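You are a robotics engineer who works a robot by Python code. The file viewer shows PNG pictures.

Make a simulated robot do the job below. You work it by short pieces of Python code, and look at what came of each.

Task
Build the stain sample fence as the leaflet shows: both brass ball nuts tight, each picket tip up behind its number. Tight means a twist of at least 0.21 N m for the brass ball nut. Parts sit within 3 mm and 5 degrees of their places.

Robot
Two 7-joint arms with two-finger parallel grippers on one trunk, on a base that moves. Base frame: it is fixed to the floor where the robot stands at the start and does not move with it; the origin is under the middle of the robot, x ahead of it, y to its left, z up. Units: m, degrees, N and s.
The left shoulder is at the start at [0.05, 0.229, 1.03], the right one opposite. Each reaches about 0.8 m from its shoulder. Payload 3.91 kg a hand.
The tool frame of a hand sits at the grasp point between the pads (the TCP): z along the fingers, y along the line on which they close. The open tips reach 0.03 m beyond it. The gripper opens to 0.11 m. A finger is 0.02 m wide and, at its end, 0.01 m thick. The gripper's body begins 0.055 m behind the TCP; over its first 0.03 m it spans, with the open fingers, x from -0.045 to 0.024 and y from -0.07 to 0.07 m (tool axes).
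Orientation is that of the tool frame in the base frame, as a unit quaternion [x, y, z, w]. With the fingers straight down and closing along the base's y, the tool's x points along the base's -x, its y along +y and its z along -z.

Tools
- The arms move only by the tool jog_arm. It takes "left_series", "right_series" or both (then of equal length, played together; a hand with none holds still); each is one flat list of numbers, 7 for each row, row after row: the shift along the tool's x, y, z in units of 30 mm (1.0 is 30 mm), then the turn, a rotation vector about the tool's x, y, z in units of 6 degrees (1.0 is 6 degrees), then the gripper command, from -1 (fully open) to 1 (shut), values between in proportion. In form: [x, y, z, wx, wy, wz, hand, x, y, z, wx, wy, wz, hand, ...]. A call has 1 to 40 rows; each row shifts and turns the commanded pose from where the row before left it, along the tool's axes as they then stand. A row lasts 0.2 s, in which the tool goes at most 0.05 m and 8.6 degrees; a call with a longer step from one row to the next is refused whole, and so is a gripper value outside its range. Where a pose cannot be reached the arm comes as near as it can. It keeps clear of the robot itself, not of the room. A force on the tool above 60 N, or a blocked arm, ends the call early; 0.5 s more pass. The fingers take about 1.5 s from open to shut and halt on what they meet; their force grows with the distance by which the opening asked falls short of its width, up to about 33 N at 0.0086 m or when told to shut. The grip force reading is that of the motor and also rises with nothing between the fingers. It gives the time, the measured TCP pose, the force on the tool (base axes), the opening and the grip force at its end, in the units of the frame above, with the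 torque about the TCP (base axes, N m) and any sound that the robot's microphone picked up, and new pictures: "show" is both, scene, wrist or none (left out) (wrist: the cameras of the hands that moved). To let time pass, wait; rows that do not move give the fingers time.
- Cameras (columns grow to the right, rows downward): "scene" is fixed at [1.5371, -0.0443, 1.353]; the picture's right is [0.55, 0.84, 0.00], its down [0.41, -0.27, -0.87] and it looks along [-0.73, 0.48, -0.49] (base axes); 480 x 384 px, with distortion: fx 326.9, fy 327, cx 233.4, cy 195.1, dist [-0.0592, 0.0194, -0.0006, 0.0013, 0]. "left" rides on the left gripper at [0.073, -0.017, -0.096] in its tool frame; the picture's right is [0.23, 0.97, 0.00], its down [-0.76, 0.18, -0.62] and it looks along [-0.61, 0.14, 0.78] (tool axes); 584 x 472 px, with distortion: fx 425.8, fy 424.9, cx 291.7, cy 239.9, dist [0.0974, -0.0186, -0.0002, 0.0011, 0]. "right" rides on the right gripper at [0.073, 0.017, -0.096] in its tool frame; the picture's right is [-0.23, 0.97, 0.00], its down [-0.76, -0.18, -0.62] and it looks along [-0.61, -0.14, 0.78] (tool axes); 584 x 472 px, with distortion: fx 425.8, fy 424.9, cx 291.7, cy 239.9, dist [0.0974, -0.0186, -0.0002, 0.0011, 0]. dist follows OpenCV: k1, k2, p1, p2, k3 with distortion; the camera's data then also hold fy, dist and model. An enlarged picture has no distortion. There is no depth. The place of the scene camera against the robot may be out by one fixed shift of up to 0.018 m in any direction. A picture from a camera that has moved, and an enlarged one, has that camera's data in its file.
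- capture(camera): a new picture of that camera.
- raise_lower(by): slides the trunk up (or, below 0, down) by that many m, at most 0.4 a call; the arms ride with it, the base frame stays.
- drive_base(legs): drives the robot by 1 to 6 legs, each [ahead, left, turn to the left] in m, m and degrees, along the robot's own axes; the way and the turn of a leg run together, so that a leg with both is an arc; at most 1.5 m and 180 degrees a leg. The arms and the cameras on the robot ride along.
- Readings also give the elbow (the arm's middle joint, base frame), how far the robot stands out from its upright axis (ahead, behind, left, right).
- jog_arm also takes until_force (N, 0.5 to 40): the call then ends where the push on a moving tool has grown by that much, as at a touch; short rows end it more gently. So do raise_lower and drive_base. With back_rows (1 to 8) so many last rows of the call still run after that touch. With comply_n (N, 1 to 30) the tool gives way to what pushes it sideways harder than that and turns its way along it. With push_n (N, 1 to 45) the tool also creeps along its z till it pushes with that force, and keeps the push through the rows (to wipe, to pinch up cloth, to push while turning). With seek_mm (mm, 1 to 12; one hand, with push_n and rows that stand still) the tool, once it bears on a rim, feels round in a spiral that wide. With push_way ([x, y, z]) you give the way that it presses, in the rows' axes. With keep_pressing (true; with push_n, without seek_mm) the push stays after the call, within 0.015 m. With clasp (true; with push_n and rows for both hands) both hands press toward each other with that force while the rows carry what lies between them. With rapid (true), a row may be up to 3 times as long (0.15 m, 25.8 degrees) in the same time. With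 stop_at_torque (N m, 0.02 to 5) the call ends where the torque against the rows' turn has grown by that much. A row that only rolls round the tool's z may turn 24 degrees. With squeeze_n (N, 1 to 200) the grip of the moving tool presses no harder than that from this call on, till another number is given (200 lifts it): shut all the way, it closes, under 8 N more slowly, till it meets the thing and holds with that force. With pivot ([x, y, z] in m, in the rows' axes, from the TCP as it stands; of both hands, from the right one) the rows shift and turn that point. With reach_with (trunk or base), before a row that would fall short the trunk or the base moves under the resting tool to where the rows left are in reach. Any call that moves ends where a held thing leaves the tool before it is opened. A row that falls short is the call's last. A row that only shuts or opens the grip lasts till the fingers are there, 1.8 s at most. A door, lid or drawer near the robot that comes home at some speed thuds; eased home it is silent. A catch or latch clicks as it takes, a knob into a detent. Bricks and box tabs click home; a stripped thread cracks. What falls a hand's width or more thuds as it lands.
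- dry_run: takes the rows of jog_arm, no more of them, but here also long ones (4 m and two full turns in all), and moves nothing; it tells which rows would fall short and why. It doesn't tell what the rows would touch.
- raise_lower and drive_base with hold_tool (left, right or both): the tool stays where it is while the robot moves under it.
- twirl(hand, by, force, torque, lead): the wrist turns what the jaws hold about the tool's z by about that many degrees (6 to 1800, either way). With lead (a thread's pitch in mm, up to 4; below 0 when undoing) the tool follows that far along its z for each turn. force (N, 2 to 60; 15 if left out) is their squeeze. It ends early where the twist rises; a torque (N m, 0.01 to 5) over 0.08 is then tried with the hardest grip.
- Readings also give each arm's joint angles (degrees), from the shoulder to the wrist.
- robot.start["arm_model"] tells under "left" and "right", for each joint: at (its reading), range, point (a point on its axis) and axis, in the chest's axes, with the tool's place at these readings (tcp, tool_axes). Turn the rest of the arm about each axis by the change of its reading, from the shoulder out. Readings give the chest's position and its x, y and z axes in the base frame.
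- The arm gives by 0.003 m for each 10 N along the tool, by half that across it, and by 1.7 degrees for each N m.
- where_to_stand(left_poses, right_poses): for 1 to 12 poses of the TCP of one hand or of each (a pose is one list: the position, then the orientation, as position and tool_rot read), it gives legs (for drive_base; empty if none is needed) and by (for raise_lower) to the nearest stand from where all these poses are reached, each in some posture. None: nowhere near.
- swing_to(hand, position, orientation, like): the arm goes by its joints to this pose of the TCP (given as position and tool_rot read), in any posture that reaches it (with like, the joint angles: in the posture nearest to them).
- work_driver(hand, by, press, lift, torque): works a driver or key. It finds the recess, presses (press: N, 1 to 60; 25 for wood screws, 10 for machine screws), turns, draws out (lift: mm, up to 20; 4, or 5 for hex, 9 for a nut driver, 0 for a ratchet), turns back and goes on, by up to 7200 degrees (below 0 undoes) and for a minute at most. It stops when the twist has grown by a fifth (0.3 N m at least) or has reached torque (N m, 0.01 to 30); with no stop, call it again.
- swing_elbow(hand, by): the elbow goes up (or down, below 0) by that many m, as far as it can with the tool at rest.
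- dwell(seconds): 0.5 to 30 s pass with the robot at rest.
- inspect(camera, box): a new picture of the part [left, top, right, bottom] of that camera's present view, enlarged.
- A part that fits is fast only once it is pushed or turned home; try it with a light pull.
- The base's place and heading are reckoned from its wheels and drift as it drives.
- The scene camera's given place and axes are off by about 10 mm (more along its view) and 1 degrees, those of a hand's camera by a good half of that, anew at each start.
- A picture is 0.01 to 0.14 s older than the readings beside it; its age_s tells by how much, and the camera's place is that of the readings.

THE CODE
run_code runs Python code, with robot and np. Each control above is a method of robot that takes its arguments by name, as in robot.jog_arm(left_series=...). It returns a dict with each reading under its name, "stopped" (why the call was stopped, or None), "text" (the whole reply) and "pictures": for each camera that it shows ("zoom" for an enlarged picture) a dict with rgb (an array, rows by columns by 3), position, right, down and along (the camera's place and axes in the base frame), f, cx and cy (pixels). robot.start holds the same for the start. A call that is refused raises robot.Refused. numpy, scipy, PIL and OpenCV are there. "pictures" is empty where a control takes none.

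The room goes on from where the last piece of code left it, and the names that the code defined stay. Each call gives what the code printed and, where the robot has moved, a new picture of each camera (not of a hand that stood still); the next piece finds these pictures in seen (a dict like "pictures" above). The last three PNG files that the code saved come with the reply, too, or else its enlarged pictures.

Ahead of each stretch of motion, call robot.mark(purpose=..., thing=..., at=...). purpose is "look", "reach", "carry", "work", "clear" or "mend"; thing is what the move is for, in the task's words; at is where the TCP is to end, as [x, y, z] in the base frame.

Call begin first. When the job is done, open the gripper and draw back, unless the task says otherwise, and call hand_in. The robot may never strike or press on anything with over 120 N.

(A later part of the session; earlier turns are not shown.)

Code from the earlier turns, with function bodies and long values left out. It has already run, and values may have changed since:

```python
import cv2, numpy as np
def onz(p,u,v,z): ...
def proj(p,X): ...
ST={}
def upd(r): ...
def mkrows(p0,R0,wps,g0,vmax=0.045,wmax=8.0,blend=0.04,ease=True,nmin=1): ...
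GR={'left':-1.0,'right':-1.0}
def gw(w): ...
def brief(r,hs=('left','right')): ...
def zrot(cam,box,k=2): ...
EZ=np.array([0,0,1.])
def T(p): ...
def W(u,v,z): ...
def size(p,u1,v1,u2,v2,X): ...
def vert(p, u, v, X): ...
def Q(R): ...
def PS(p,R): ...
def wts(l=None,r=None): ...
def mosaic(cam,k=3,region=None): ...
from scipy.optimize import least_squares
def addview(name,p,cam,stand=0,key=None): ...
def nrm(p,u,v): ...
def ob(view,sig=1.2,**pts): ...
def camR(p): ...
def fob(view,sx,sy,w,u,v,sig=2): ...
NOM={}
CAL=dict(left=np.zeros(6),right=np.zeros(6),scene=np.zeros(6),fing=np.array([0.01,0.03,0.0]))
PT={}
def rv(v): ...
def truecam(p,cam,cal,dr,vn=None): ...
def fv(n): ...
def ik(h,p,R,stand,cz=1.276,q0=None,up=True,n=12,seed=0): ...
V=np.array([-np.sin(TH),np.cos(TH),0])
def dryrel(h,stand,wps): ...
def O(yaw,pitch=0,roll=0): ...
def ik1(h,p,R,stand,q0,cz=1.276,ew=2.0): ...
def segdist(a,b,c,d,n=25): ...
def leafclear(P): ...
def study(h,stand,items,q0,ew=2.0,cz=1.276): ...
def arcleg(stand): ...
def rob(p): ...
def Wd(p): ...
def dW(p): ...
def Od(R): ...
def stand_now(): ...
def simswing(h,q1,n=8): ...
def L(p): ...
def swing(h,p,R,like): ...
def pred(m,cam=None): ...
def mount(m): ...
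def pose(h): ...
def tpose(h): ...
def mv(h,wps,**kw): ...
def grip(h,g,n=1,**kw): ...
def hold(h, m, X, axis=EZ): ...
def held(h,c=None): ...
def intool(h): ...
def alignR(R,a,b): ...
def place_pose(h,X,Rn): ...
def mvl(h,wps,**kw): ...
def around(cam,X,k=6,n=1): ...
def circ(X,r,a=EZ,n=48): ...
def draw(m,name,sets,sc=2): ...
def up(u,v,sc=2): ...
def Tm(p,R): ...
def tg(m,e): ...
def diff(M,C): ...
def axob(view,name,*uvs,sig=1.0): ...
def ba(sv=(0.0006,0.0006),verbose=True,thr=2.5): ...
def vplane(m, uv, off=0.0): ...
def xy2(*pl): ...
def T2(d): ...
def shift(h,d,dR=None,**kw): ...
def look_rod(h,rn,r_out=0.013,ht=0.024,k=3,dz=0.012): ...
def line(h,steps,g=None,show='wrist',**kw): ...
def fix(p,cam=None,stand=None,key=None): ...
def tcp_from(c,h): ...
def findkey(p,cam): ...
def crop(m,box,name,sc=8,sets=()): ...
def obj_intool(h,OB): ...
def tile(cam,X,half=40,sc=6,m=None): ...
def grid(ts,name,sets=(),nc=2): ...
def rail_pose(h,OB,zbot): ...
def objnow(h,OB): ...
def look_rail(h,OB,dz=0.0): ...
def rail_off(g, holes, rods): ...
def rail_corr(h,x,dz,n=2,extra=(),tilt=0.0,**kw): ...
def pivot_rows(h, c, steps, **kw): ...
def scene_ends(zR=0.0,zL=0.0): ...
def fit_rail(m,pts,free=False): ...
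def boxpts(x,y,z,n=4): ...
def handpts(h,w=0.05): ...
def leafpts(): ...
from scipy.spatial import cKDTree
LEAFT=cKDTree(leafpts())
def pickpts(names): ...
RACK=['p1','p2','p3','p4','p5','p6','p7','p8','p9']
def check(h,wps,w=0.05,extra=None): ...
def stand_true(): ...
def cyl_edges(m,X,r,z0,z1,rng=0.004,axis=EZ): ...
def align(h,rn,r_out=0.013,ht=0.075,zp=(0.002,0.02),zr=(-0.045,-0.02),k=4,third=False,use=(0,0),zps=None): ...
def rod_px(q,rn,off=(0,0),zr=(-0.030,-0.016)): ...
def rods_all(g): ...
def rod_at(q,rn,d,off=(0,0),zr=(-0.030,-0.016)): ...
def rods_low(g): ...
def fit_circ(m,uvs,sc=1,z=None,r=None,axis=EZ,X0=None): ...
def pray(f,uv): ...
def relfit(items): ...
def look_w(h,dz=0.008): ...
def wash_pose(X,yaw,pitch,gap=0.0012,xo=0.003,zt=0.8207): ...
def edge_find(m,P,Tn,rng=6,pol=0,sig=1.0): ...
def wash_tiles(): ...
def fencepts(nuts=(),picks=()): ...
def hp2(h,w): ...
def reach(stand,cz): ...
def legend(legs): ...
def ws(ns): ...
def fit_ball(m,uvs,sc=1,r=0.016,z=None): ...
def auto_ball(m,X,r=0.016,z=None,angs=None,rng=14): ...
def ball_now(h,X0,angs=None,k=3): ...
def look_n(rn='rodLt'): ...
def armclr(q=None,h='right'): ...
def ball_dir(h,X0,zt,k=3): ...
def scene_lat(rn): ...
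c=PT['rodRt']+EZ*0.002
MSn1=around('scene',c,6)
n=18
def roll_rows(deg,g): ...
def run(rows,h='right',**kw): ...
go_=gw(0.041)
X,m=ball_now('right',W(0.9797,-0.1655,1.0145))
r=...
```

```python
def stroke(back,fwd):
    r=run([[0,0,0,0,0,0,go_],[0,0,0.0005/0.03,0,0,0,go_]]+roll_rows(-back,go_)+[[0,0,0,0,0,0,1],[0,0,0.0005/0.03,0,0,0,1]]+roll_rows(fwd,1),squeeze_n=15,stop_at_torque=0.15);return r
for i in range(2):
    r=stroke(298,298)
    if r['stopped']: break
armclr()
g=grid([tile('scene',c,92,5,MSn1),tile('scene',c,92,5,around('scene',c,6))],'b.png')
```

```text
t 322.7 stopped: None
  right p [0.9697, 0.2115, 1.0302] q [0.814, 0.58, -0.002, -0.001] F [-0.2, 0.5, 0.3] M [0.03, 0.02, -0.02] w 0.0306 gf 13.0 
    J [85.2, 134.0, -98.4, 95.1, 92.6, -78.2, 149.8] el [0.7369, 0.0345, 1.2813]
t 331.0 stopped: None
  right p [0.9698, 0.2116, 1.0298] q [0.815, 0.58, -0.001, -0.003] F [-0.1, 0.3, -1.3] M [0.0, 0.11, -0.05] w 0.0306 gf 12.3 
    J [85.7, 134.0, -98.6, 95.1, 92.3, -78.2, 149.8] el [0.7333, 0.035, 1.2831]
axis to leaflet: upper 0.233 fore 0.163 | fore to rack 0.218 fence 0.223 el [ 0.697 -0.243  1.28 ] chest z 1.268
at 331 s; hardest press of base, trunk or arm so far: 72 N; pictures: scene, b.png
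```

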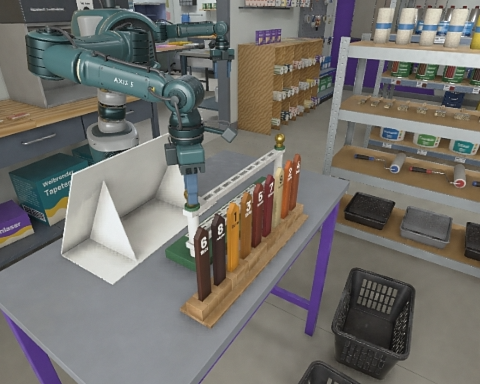

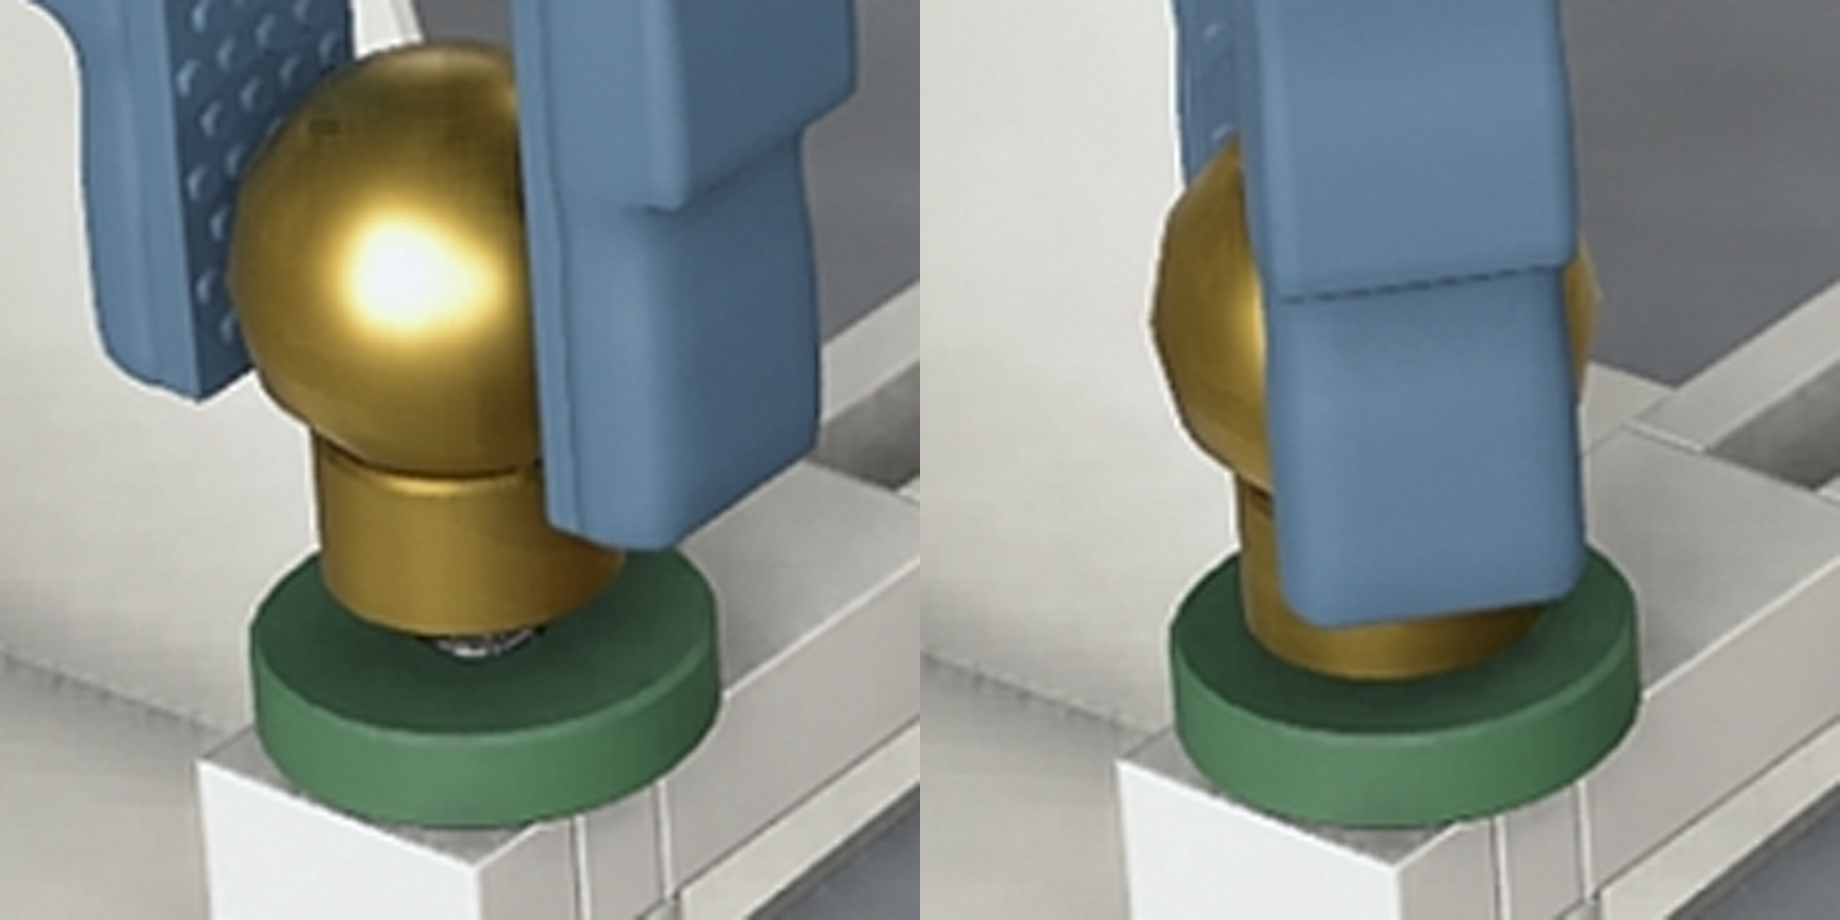

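```python
r=stroke(298,250)
g=grid([tile('scene',c,92,5,MSn1),tile('scene',c,92,5,around('scene',c,6))],'a.png')
if not r['stopped']:
    r=upd(robot.twirl(hand='right',by=540,force=18,torque=0.3,lead=1.25));brief(r,('right',));print(r['text'].split('stops so far')[1]);GR['right']=gw(ST['right_width'])
armclr()
g=grid([tile('scene',c,92,5,MSn1),tile('scene',c,92,5,around('scene',c,6))],'b.png')
```

```text
t 338.9 stopped: None
  right p [0.9707, 0.2136, 1.0285] q [0.507, 0.862, -0.001, -0.001] F [-0.5, 0.9, -0.1] M [0.0, 0.0, 0.02] w 0.0306 gf 13.3 
    J [85.5, 134.0, -98.5, 95.4, 92.1, -78.3, 102.0] el [0.7364, 0.0349, 1.2814]
t 362.1 stopped: the twist at the wrist rose to the torque asked for
  right p [0.9712, 0.213, 1.0274] q [0.269, 0.963, -0.003, -0.005] F [-0.9, -0.2, 0.6] M [0.02, 0.02, 0.01] w 0.0471 gf 0.0 
    J [71.8, 132.3, -97.8, 94.6, 101.6, -68.7, 70.5] el [0.7447, 0.0501, 1.3239]
: 2
fingers rolled: 157.0
strokes: 3
stopped: the twist at the wrist rose to the torque asked for
axis to leaflet: upper 0.265 fore 0.179 | fore to rack 0.216 fence 0.221 el [ 0.709 -0.233  1.325] chest z 1.267
at 362 s; hardest press of base, trunk or arm so far: 72 N; pictures: scene, right, a.png, b.png
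```

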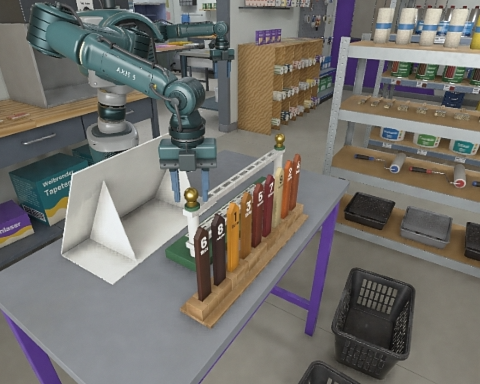

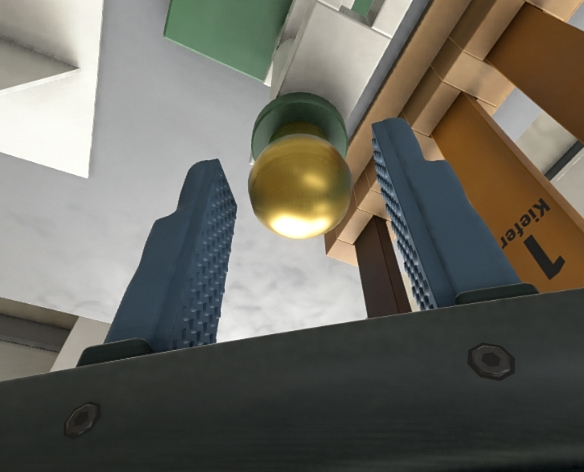

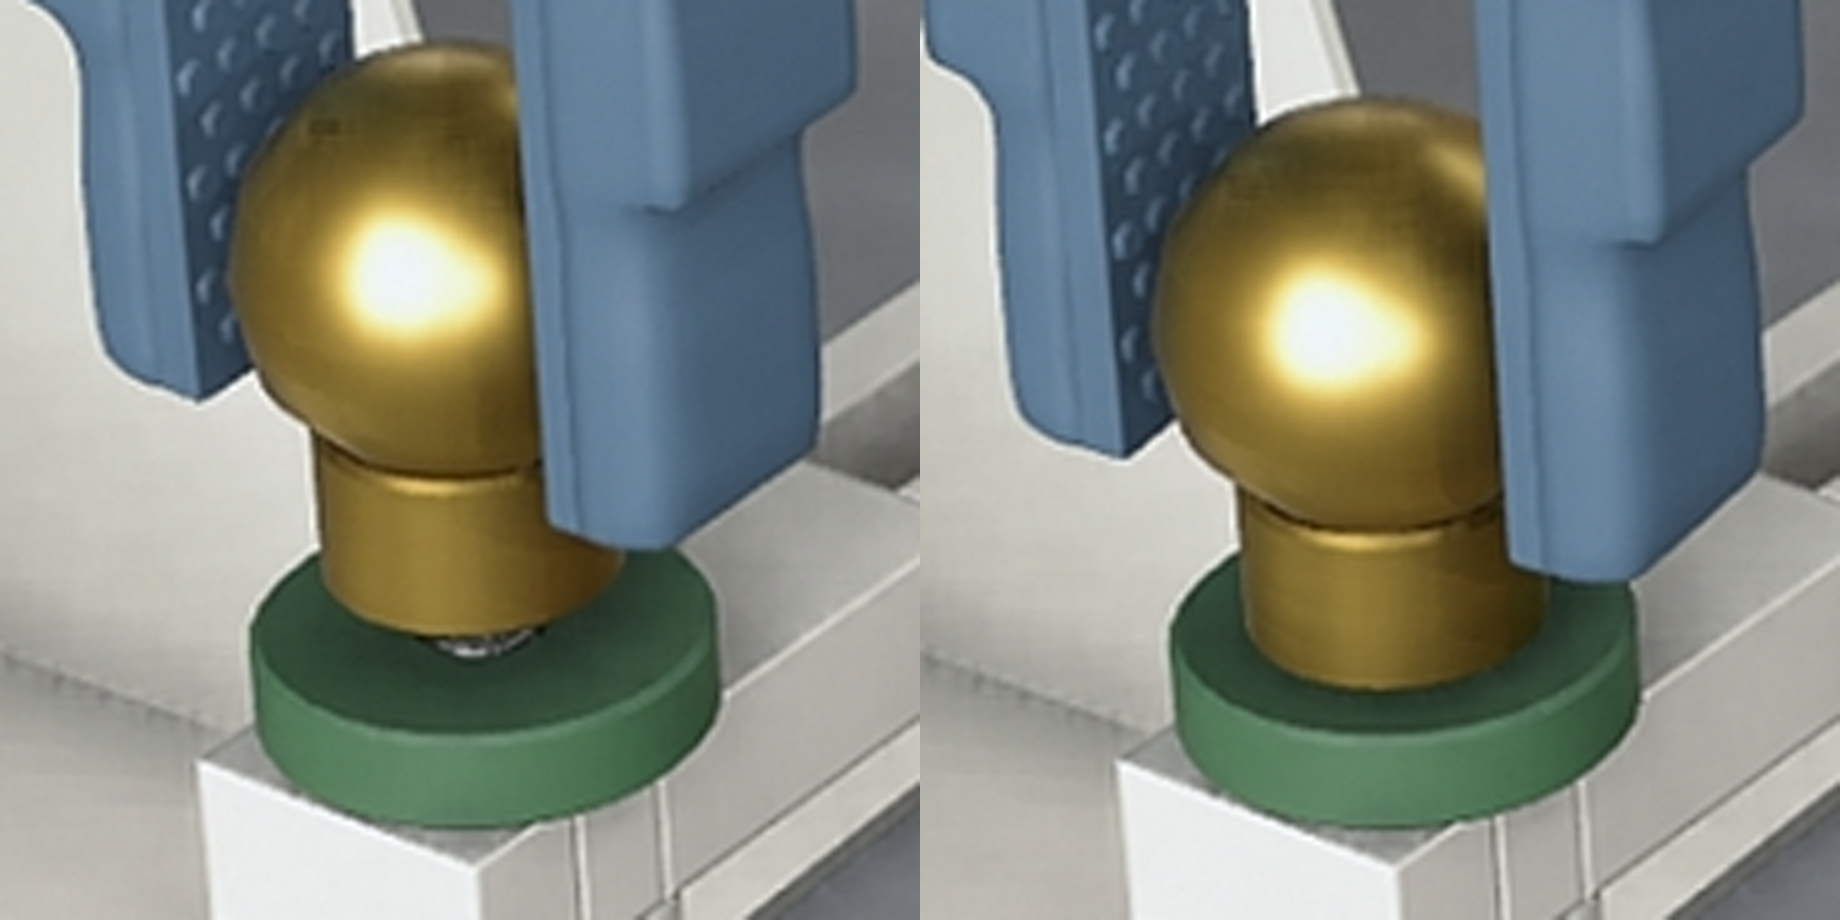

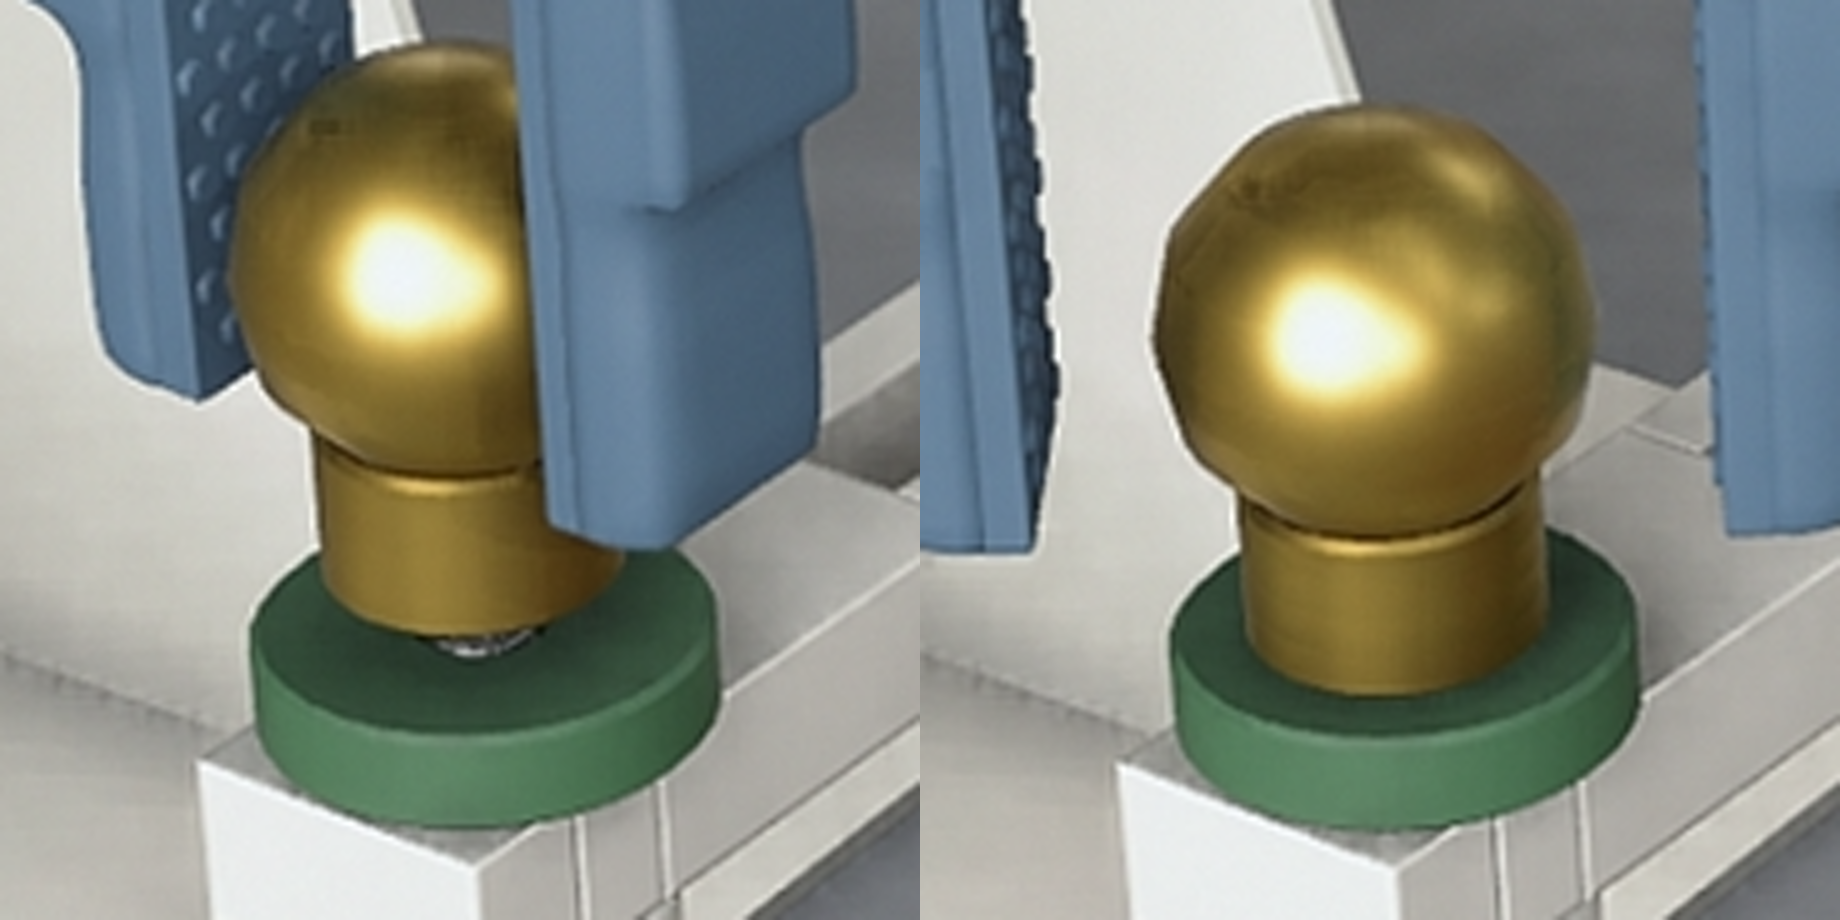

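```python
FT=cKDTree(fencepts(('rodLt','rodRt')))
p,R=tpose('right');P1=PT['p1'];YR=89.2;print(T(p),np.degrees((R*O(0).inv()).as_rotvec()))
wr=[(p+EZ*0.042,O(-45)),(W(1.03,-0.168,1.09),O(15),gw(0.04)),(P1+EZ*0.06,O(80)),(P1+EZ*0.04,O(YR),gw(0.036))]
q=check('right',wr,0.047);armclr(q)
rows,poses=mkrows(p,R,wr,1,0.004,2,0.015);print(min(FT.query(pp+RR.apply(hp2('right',0.047)))[0].min() for pp,RR,_ in poses[3:]))
robot.mark(purpose='clear',thing='brass ball nut',at=L(Wd(p+EZ*0.042)))
robot.mark(purpose='reach',thing='picket 1',at=L(Wd(P1-EZ*0.025)))
r=mvl('right',wr,vmax=0.03,wmax=8.3,blend=0.012)
MR25=mosaic('right',4,(160,0,440,360));pred(MR25);draw(MR25,'a.png',[(np.array([PT[k] for k in RACK]) if isinstance(RACK[0],str) else np.array([PT['p1']]),(255,0,0))],1);print(RACK)
```

```text
[ 0.9803 -0.1663  1.025 ] [ -0.4211   0.4869 -53.2744]
{'hand_leaf': 0.085, 'arm_leaf': 0.138, 'hand_rack': 0.022, 'table': 0.184, 'err': 0.001, 'reach': 0.533} q [ 77. 115. -89.  66.  99. -82. -80.] el [ 0.79  -0.193  1.292]
axis to leaflet: upper 0.209 fore 0.200 | fore to rack 0.230 fence 0.241 el [ 0.79  -0.193  1.292] chest z 1.267
0.009268482032968732
t 366.5 stopped: None
  right p [1.0711, 0.2544, 1.0655] q [0.825, -0.565, -0.002, 0.001] F [0.2, -0.4, -0.3] M [0.0, -0.03, 0.0] w 0.0367 gf 0.0 
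    J [76.6, 114.6, -89.0, 65.9, 99.9, -82.2, -80.5] el [0.8037, 0.1163, 1.2916]
  err [ 0.0624 -1.5377  0.1124] [0.0668 0.2986 0.0027]
{'p5': (728, 1326), 'p3': (654, 1038), 'p1': (551, 624), 'p8': (400, 6), 'rkp': (921, 1264)}
['p1', 'p2', 'p3', 'p4', 'p5', 'p6', 'p7', 'p8', 'p9']
at 367 s; hardest press of base, trunk or arm so far: 72 N; pictures: scene, right, a.png
```

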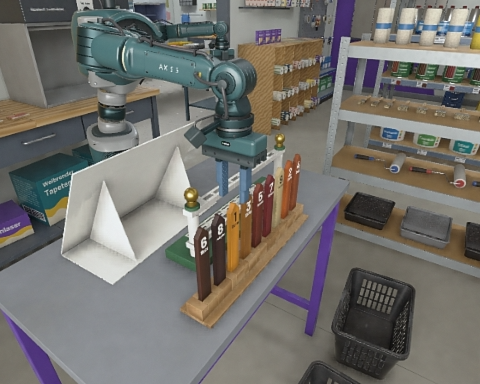

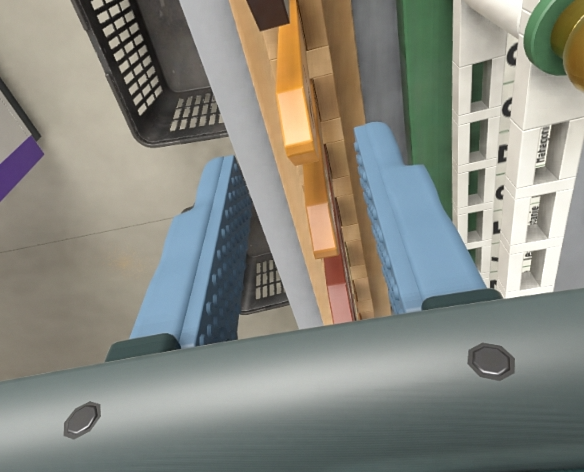

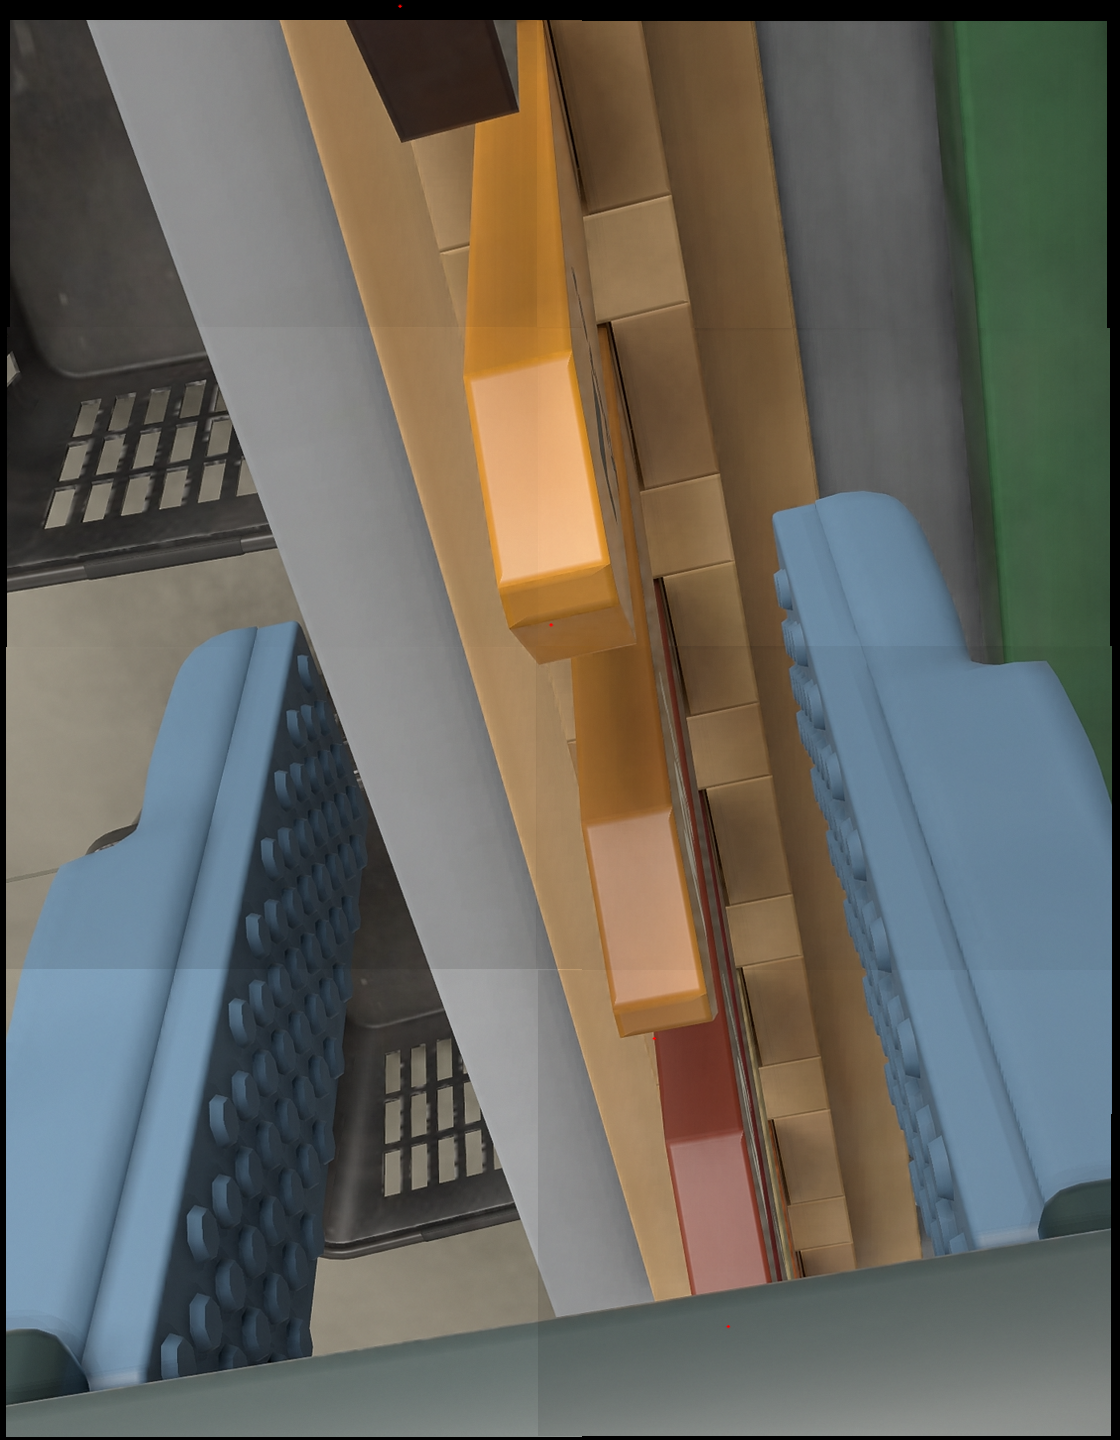

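```python
f=fix(MR25)
for z_ in(1.0245,):
    print([T(onz(f,*uv,z_)).round(4) for uv in((497,588),(610,562),(508,628),(617,605),(615,1008),(707,992),(620,1037),(713,1020))])
for z_ in(1.0,1.005):
    print(z_,[T(onz(f,*uv,z_)).round(4) for uv in((465,372),(574,348),(539,664),(636,643),(583,824),(673,807))])
print('rack',[T(onz(f,*uv,0.859)).round(4) for uv in((585,214),(610,322),(641,490),(663,577),(689,716),(706,790),(670,194),(690,302))])
MS30=mosaic('scene',6,(175,140,325,330));draw(MS30,'a.png',[(np.array([PT[k] for k in RACK]),(255,0,0))],1)
```

```text
[array([ 1.0905, -0.1694,  1.0245]), array([ 1.0804, -0.1693,  1.0245]), array([ 1.0906, -0.1654,  1.0245]), array([ 1.0807, -0.1651,  1.0245]), array([ 1.091 , -0.1195,  1.0245]), array([ 1.0812, -0.1192,  1.0245]), array([ 1.0914, -0.1154,  1.0245]), array([ 1.0813, -0.1152,  1.0245])]
1.0 [array([ 1.0909, -0.1798,  1.    ]), array([ 1.0804, -0.1794,  1.    ]), array([ 1.0917, -0.1477,  1.    ]), array([ 1.0812, -0.1476,  1.    ]), array([ 1.0919, -0.1265,  1.    ]), array([ 1.0815, -0.1262,  1.    ])]
1.005 [array([ 1.0903, -0.1815,  1.005 ]), array([ 1.0802, -0.1811,  1.005 ]), array([ 1.0911, -0.1505,  1.005 ]), array([ 1.081 , -0.1503,  1.005 ]), array([ 1.0913, -0.1299,  1.005 ]), array([ 1.0812, -0.1296,  1.005 ])]
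rack [array([ 1.0805, -0.1512,  0.859 ]), array([ 1.0803, -0.1326,  0.859 ]), array([ 1.0814, -0.1009,  0.859 ]), array([ 1.081 , -0.0825,  0.859 ]), array([ 1.082 , -0.0508,  0.859 ]), array([ 1.0819, -0.0321,  0.859 ]), array([ 1.066 , -0.1507,  0.859 ]), array([ 1.0661, -0.1325,  0.859 ])]
at 367 s; hardest press of base, trunk or arm so far: 72 N; pictures: a.png
```

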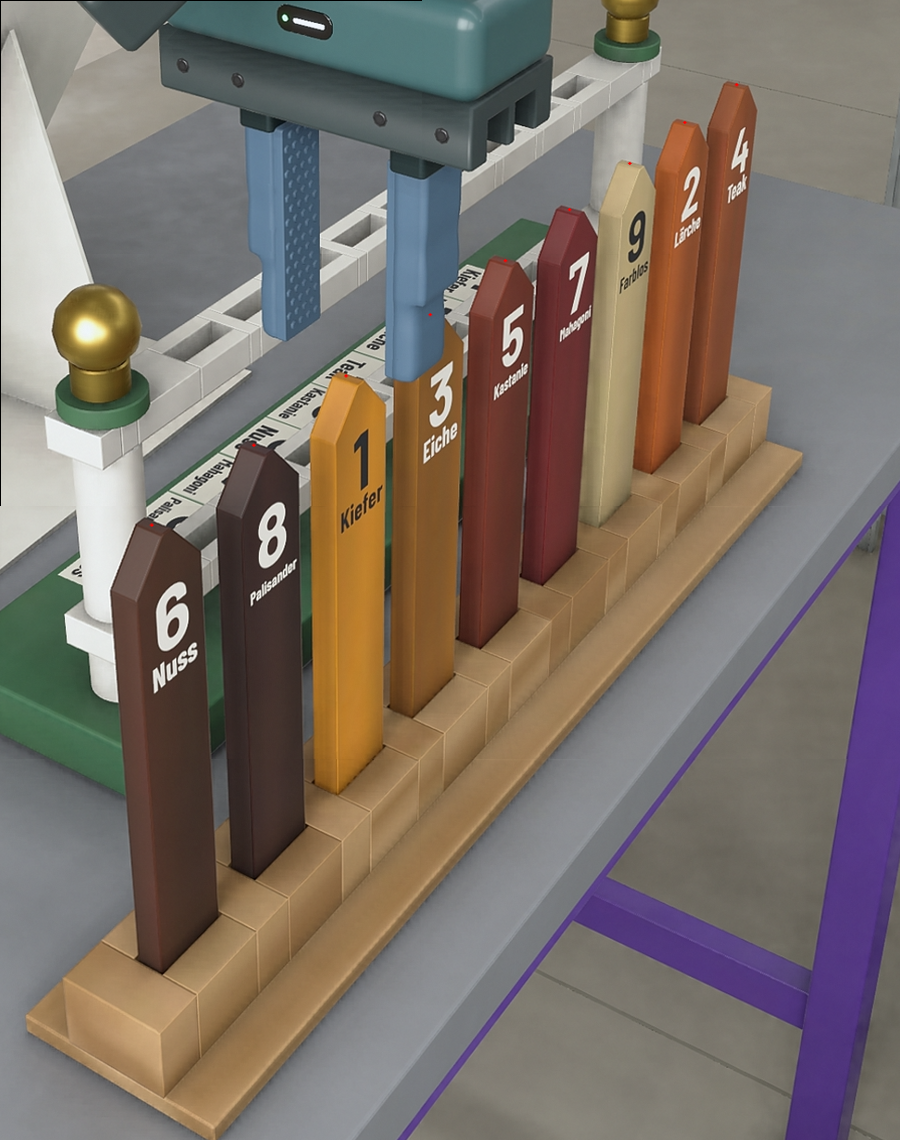

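```python
tip=np.mean([onz(f,*uv,1.0255) for uv in((497,588),(610,562),(508,628),(617,605))],0);p,R=tpose('right');print(T(tip),R.inv().apply(tip-p)*1000)
G=tip-EZ*0.025
r=mvl('right',[(G+EZ*0.035,O(YR)),(G,O(YR),gw(0.026))],vmax=0.025,blend=0.015)
MR26=mosaic('right',4,(160,0,440,360));draw(MR26,'a.png',[],1)
```

```text
[ 1.0855 -0.1678  1.0255] [ 1.2263  0.5474 40.0419]
t 367.8 stopped: None
  right p [1.0681, 0.2541, 1.0] q [0.825, -0.564, 0.002, -0.003] F [0.4, 0.2, 0.0] M [0.01, -0.01, -0.02] w 0.0262 gf 0.1 
    J [79.4, 112.0, -102.9, 64.4, 103.9, -71.2, -81.5] el [0.8098, 0.1283, 1.28]
  err [-0.1946  1.0973 -0.382 ] [ 0.1331 -0.2946  0.0497]
at 368 s; hardest press of base, trunk or arm so far: 72 N; pictures: scene, right, a.png
```

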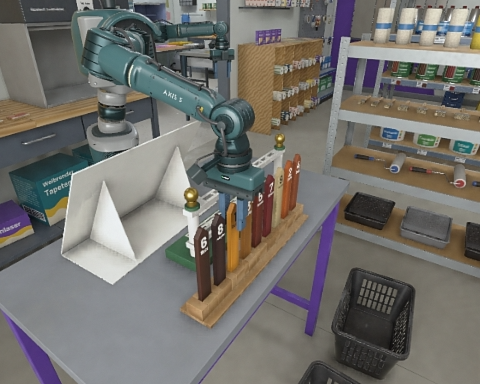

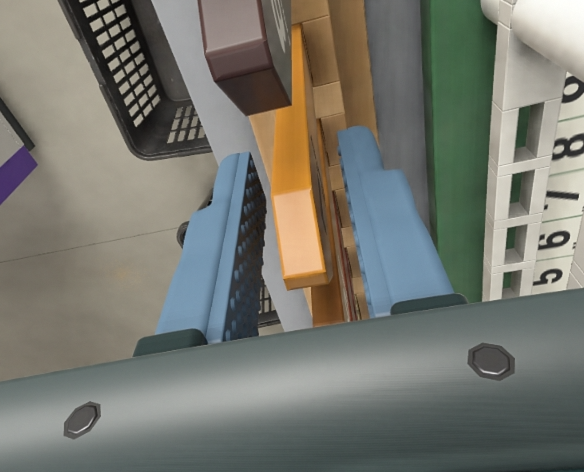

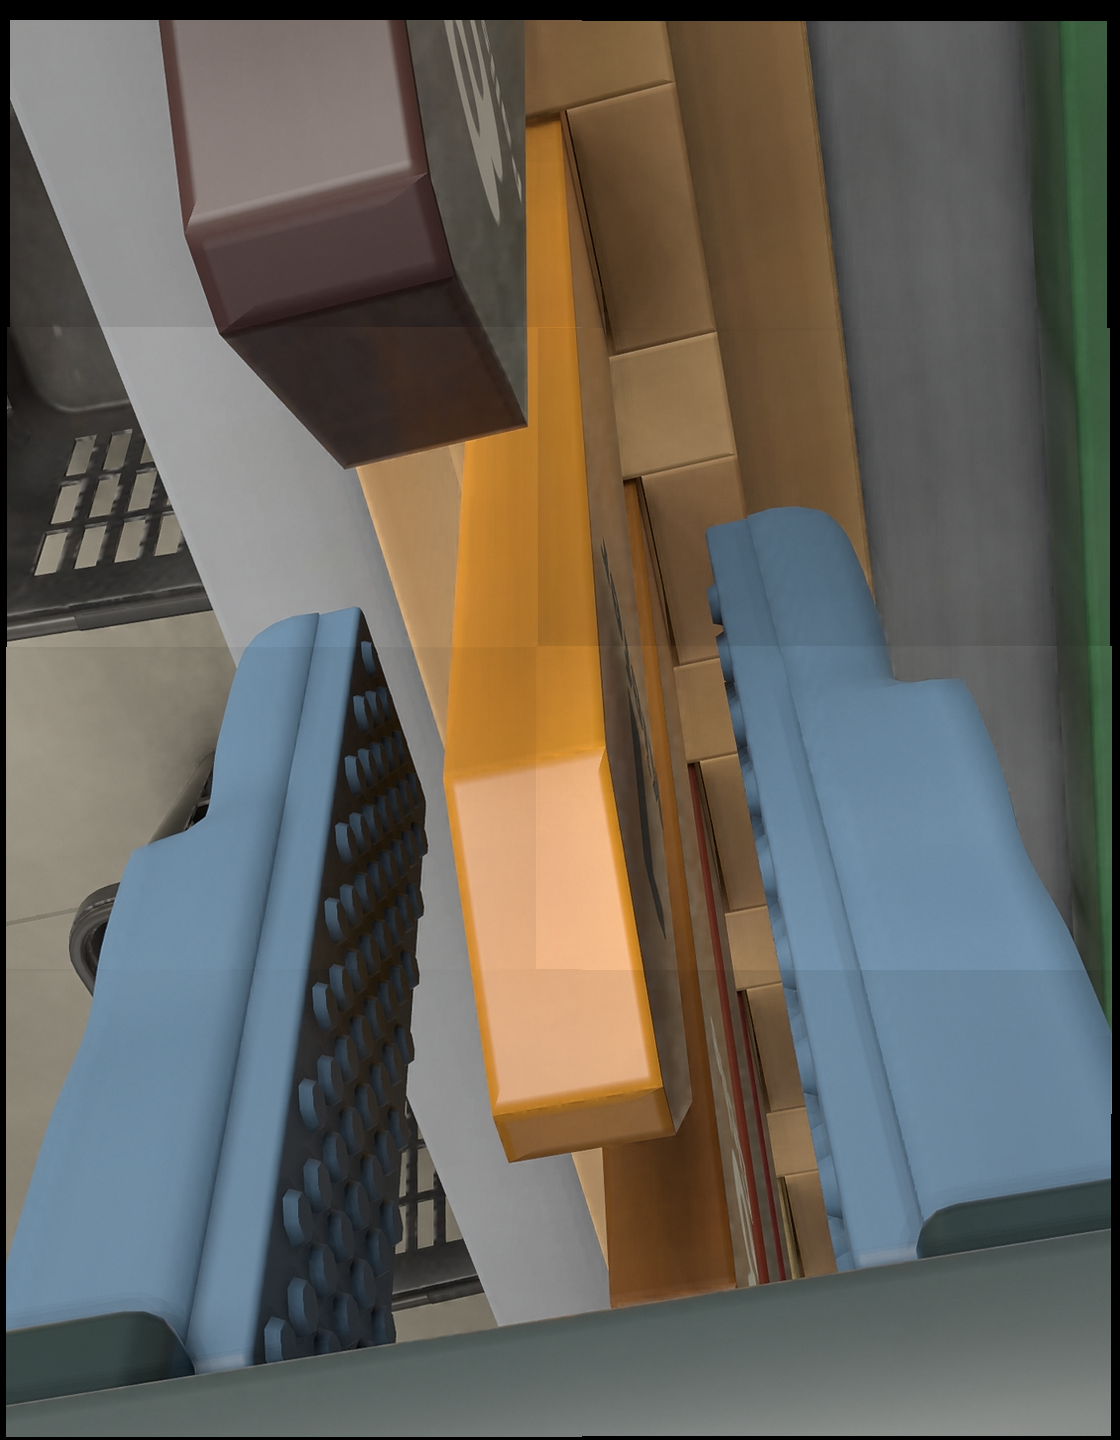

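```python
def cam_tool(m,h='right'):
    o=NOM[h][0]+NOM[h][1]@CAL[h][:3];Rm=NOM[h][1]@rv(CAL[h][3:]);q=dict(m);q.update(position=o,right=Rm[:,0],down=Rm[:,1],along=Rm[:,2]);return q
ct=cam_tool(MR26)
def res(x):
    a,hs,t=x[3],x[4],0.005;R_=rv([x[5],x[6],x[7]])
    P=np.array([[0.015,-t,hs],[0.015,t,hs],[a,-t,0],[a,t,0],[-a,-t,0],[-a,t,0],[-0.015,t,hs],[0.015,t,0.1665]])@R_.T+x[:3]
    return np.concatenate([(proj(ct,P)-np.array([(444,779),(605,745),(493,1117),(662,1086),(509,1163),(675,1135),(691,1103),(561,119)])).ravel(),x[5:8]/0.005])
s_=least_squares(res,[0,0,-0.025,0.002,0.018,0,0,0],x_scale=0.001);print((s_.x*1000).round(2),s_.fun.round(1))
p,R=tpose('right');print(T(p+R.apply(s_.x[:3])),np.degrees((R*O(YR).inv()).as_rotvec()))
```

```text
[  0.23   0.54 -24.03   1.98  15.96  -3.66  -1.26   3.98] [-0.9 -0.   0.8  1.1 -1.  -0.9  0.9  0.7 -0.7 -0.   0.2 -0.   1.1 -1.2 -0.3  0.2 -0.7 -0.3  0.8]
[ 1.085  -0.1669  1.0241] [ 0.1346 -0.2939  0.0497]
at 368 s; hardest press of base, trunk or arm so far: 72 N; pictures: none, as the robot has not moved
```

```python
r=grip('right',1,squeeze_n=200)
ZR=0.9762;YF=89.8
def slot(k,z=ZR):
    a,b=PT['rodLt'],PT['rodRt'];d=a-b;d[2]=0;d/=np.linalg.norm(d);X=(a+b)/2+d*(5-k)*0.038-V*0.0004;X[2]=z;return X
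def pk_pts(tipt,Lp):
    return np.array([[x,y,z] for x in(-0.015,0,0.015) for y in(-0.005,0.005) for z in np.arange(0.016,Lp+1e-6,(Lp-0.016)/20)])+tipt
def carry_path(k,bt,gap,RT=None):
    p,R=tpose('right');RT=RT or O(YF);S=slot(k);pT=S+EZ*gap-RT.apply(bt);u0,v0,_=T(p);uS,vS,zT=T(pT)
    far=abs(vS-v0)>0.06
    w=[(p+EZ*0.05,R),(W(1.055,v0+(vS-0.008-v0)*0.12,p[2]+0.10),R)]
    w+=[(W(1.035,vS-0.008,zT+0.008),RT),(W(uS+0.012,vS-0.003,zT+0.01),RT),(pT+EZ*0.004,RT),(pT,RT)]
    return w,pT
def path_clear(w,k,tipt,Lp,blend=0.02):
    p,R=tpose('right');rows,poses=mkrows(p,R,w,1,0.004,2,blend);FTk=cKDTree(fencepts(('rodLt','rodRt'),range(1,k)));others=[n for n in RACK if n!='p%d'%k]
    PKk=cKDTree(pickpts(others)) if others else LEAFT;pts_=pk_pts(tipt,Lp);a=b=9;dev=0
    for pp,RR,_ in poses:
        P=pp+RR.apply(pts_)
        if P[:,2].min()<0.862: dev=max(dev,np.linalg.norm((pp-p)[:2]))
        else: b=min(b,PKk.query(P)[0].min())
        if np.linalg.norm((pp-w[-1][0])[:2])>0.003: a=min(a,FTk.query(P)[0].min())
    print('picket to fence %.4f to rack pickets %.4f, sideways while in rack %.4f'%(a,b,dev))
tipt=np.array([0.0002,0,-0.024]);bt=tipt+[0,0,0.2]
wr,pT=carry_path(1,bt,0.006);path_clear(wr,1,tipt,0.2)
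RACK.remove('p1');q=check('right',wr,0.01);armclr(q);mv('right',wr,dry=True,vmax=0.04,blend=0.02)
```

```text
t 368.3 stopped: None
  right p [1.0705, 0.2526, 1.0003] q [0.825, -0.564, 0.001, -0.002] F [-0.3, -0.6, -0.4] M [0.03, -0.03, -0.03] w 0.0092 gf 32.4 
    J [79.3, 112.1, -102.9, 64.5, 103.9, -71.2, -81.6] el [0.8129, 0.1245, 1.283]
picket to fence 0.0115 to rack pickets 0.0059, sideways while in rack 0.0008
{'hand_leaf': 0.176, 'arm_leaf': 0.13, 'hand_rack': 0.016, 'table': 0.159, 'err': 0.001, 'reach': 0.536} q [  76.   86.  -60.  102.   92. -105.  -15.] el [ 0.884 -0.076  1.268]
axis to leaflet: upper 0.181 fore 0.192 | fore to rack 0.315 fence 0.274 el [ 0.884 -0.076  1.268] chest z 1.267
15 rows; every row is in reach
at 368 s; hardest press of base, trunk or arm so far: 72 N; pictures: scene, right
```

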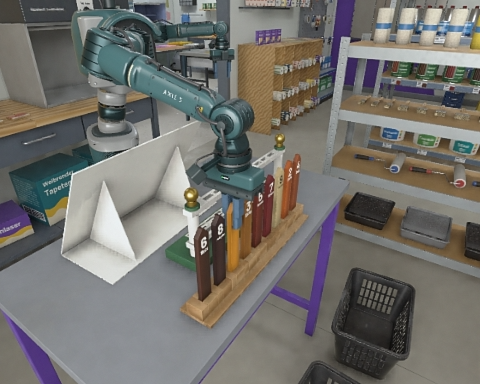

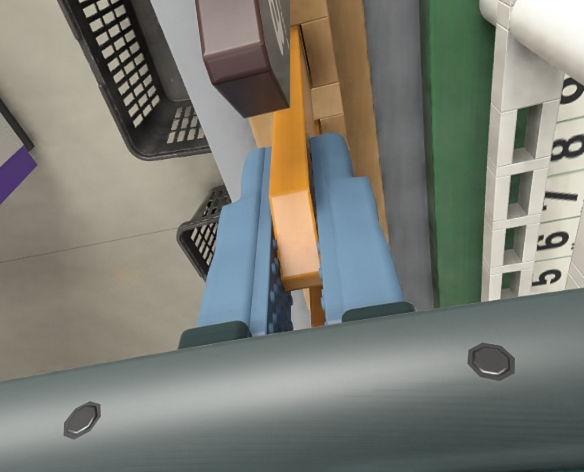

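```python
def carry_path(k,bt,gap,RT=None):
    p,R=tpose('right');RT=RT or O(YF);S=slot(k);pT=S+EZ*gap-RT.apply(bt);u0,v0,_=T(p);uS,vS,zT=T(pT)
    w=[(p+EZ*0.055,R),(W(1.048,v0,p[2]+0.10),R)]
    w+=[(W(1.032,vS-0.008,zT+0.008),RT),(W(uS+0.012,vS-0.003,zT+0.01),RT),(pT+EZ*0.004,RT),(pT,RT)]
    return w,pT
RACK.append('p1');wr,pT=carry_path(1,bt,0.006);path_clear(wr,1,tipt,0.2);RACK.remove('p1')
robot.mark(purpose='carry',thing='picket 1',at=L(Wd(pT-EZ*0.133)))
r=mvl('right',wr,vmax=0.036,blend=0.02);armclr()
def look_p(k,z=ZR,name='a.png'):
    S=slot(k,z);mh=around('right',S-V*0.012,6);ms=around('scene',S+EZ*0.004,6)
    return grid([tile('right',S-V*0.012,230,2,mh),tile('scene',S+EZ*0.004,92,5,ms)],name)
g=look_p(1)
```

```text
picket to fence 0.0115 to rack pickets 0.0177, sideways while in rack 0.0002
t 372.2 stopped: None
  right p [0.8366, 0.5499, 1.1578] q [0.828, -0.561, 0.002, 0.0] F [0.9, -0.1, 0.2] M [0.03, -0.02, -0.02] w 0.0091 gf 33.4 
    J [69.3, 85.7, -53.3, 102.1, 91.8, -106.2, -15.5] el [0.8486, 0.2598, 1.2653]
  err [ 0.8468 -0.2214  1.6554] [-0.0262 -0.0556 -0.1976]
axis to leaflet: upper 0.180 fore 0.190 | fore to rack 0.313 fence 0.272 el [ 0.884 -0.077  1.266] chest z 1.269
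at 372 s; hardest press of base, trunk or arm so far: 72 N; pictures: scene, right, a.png
```

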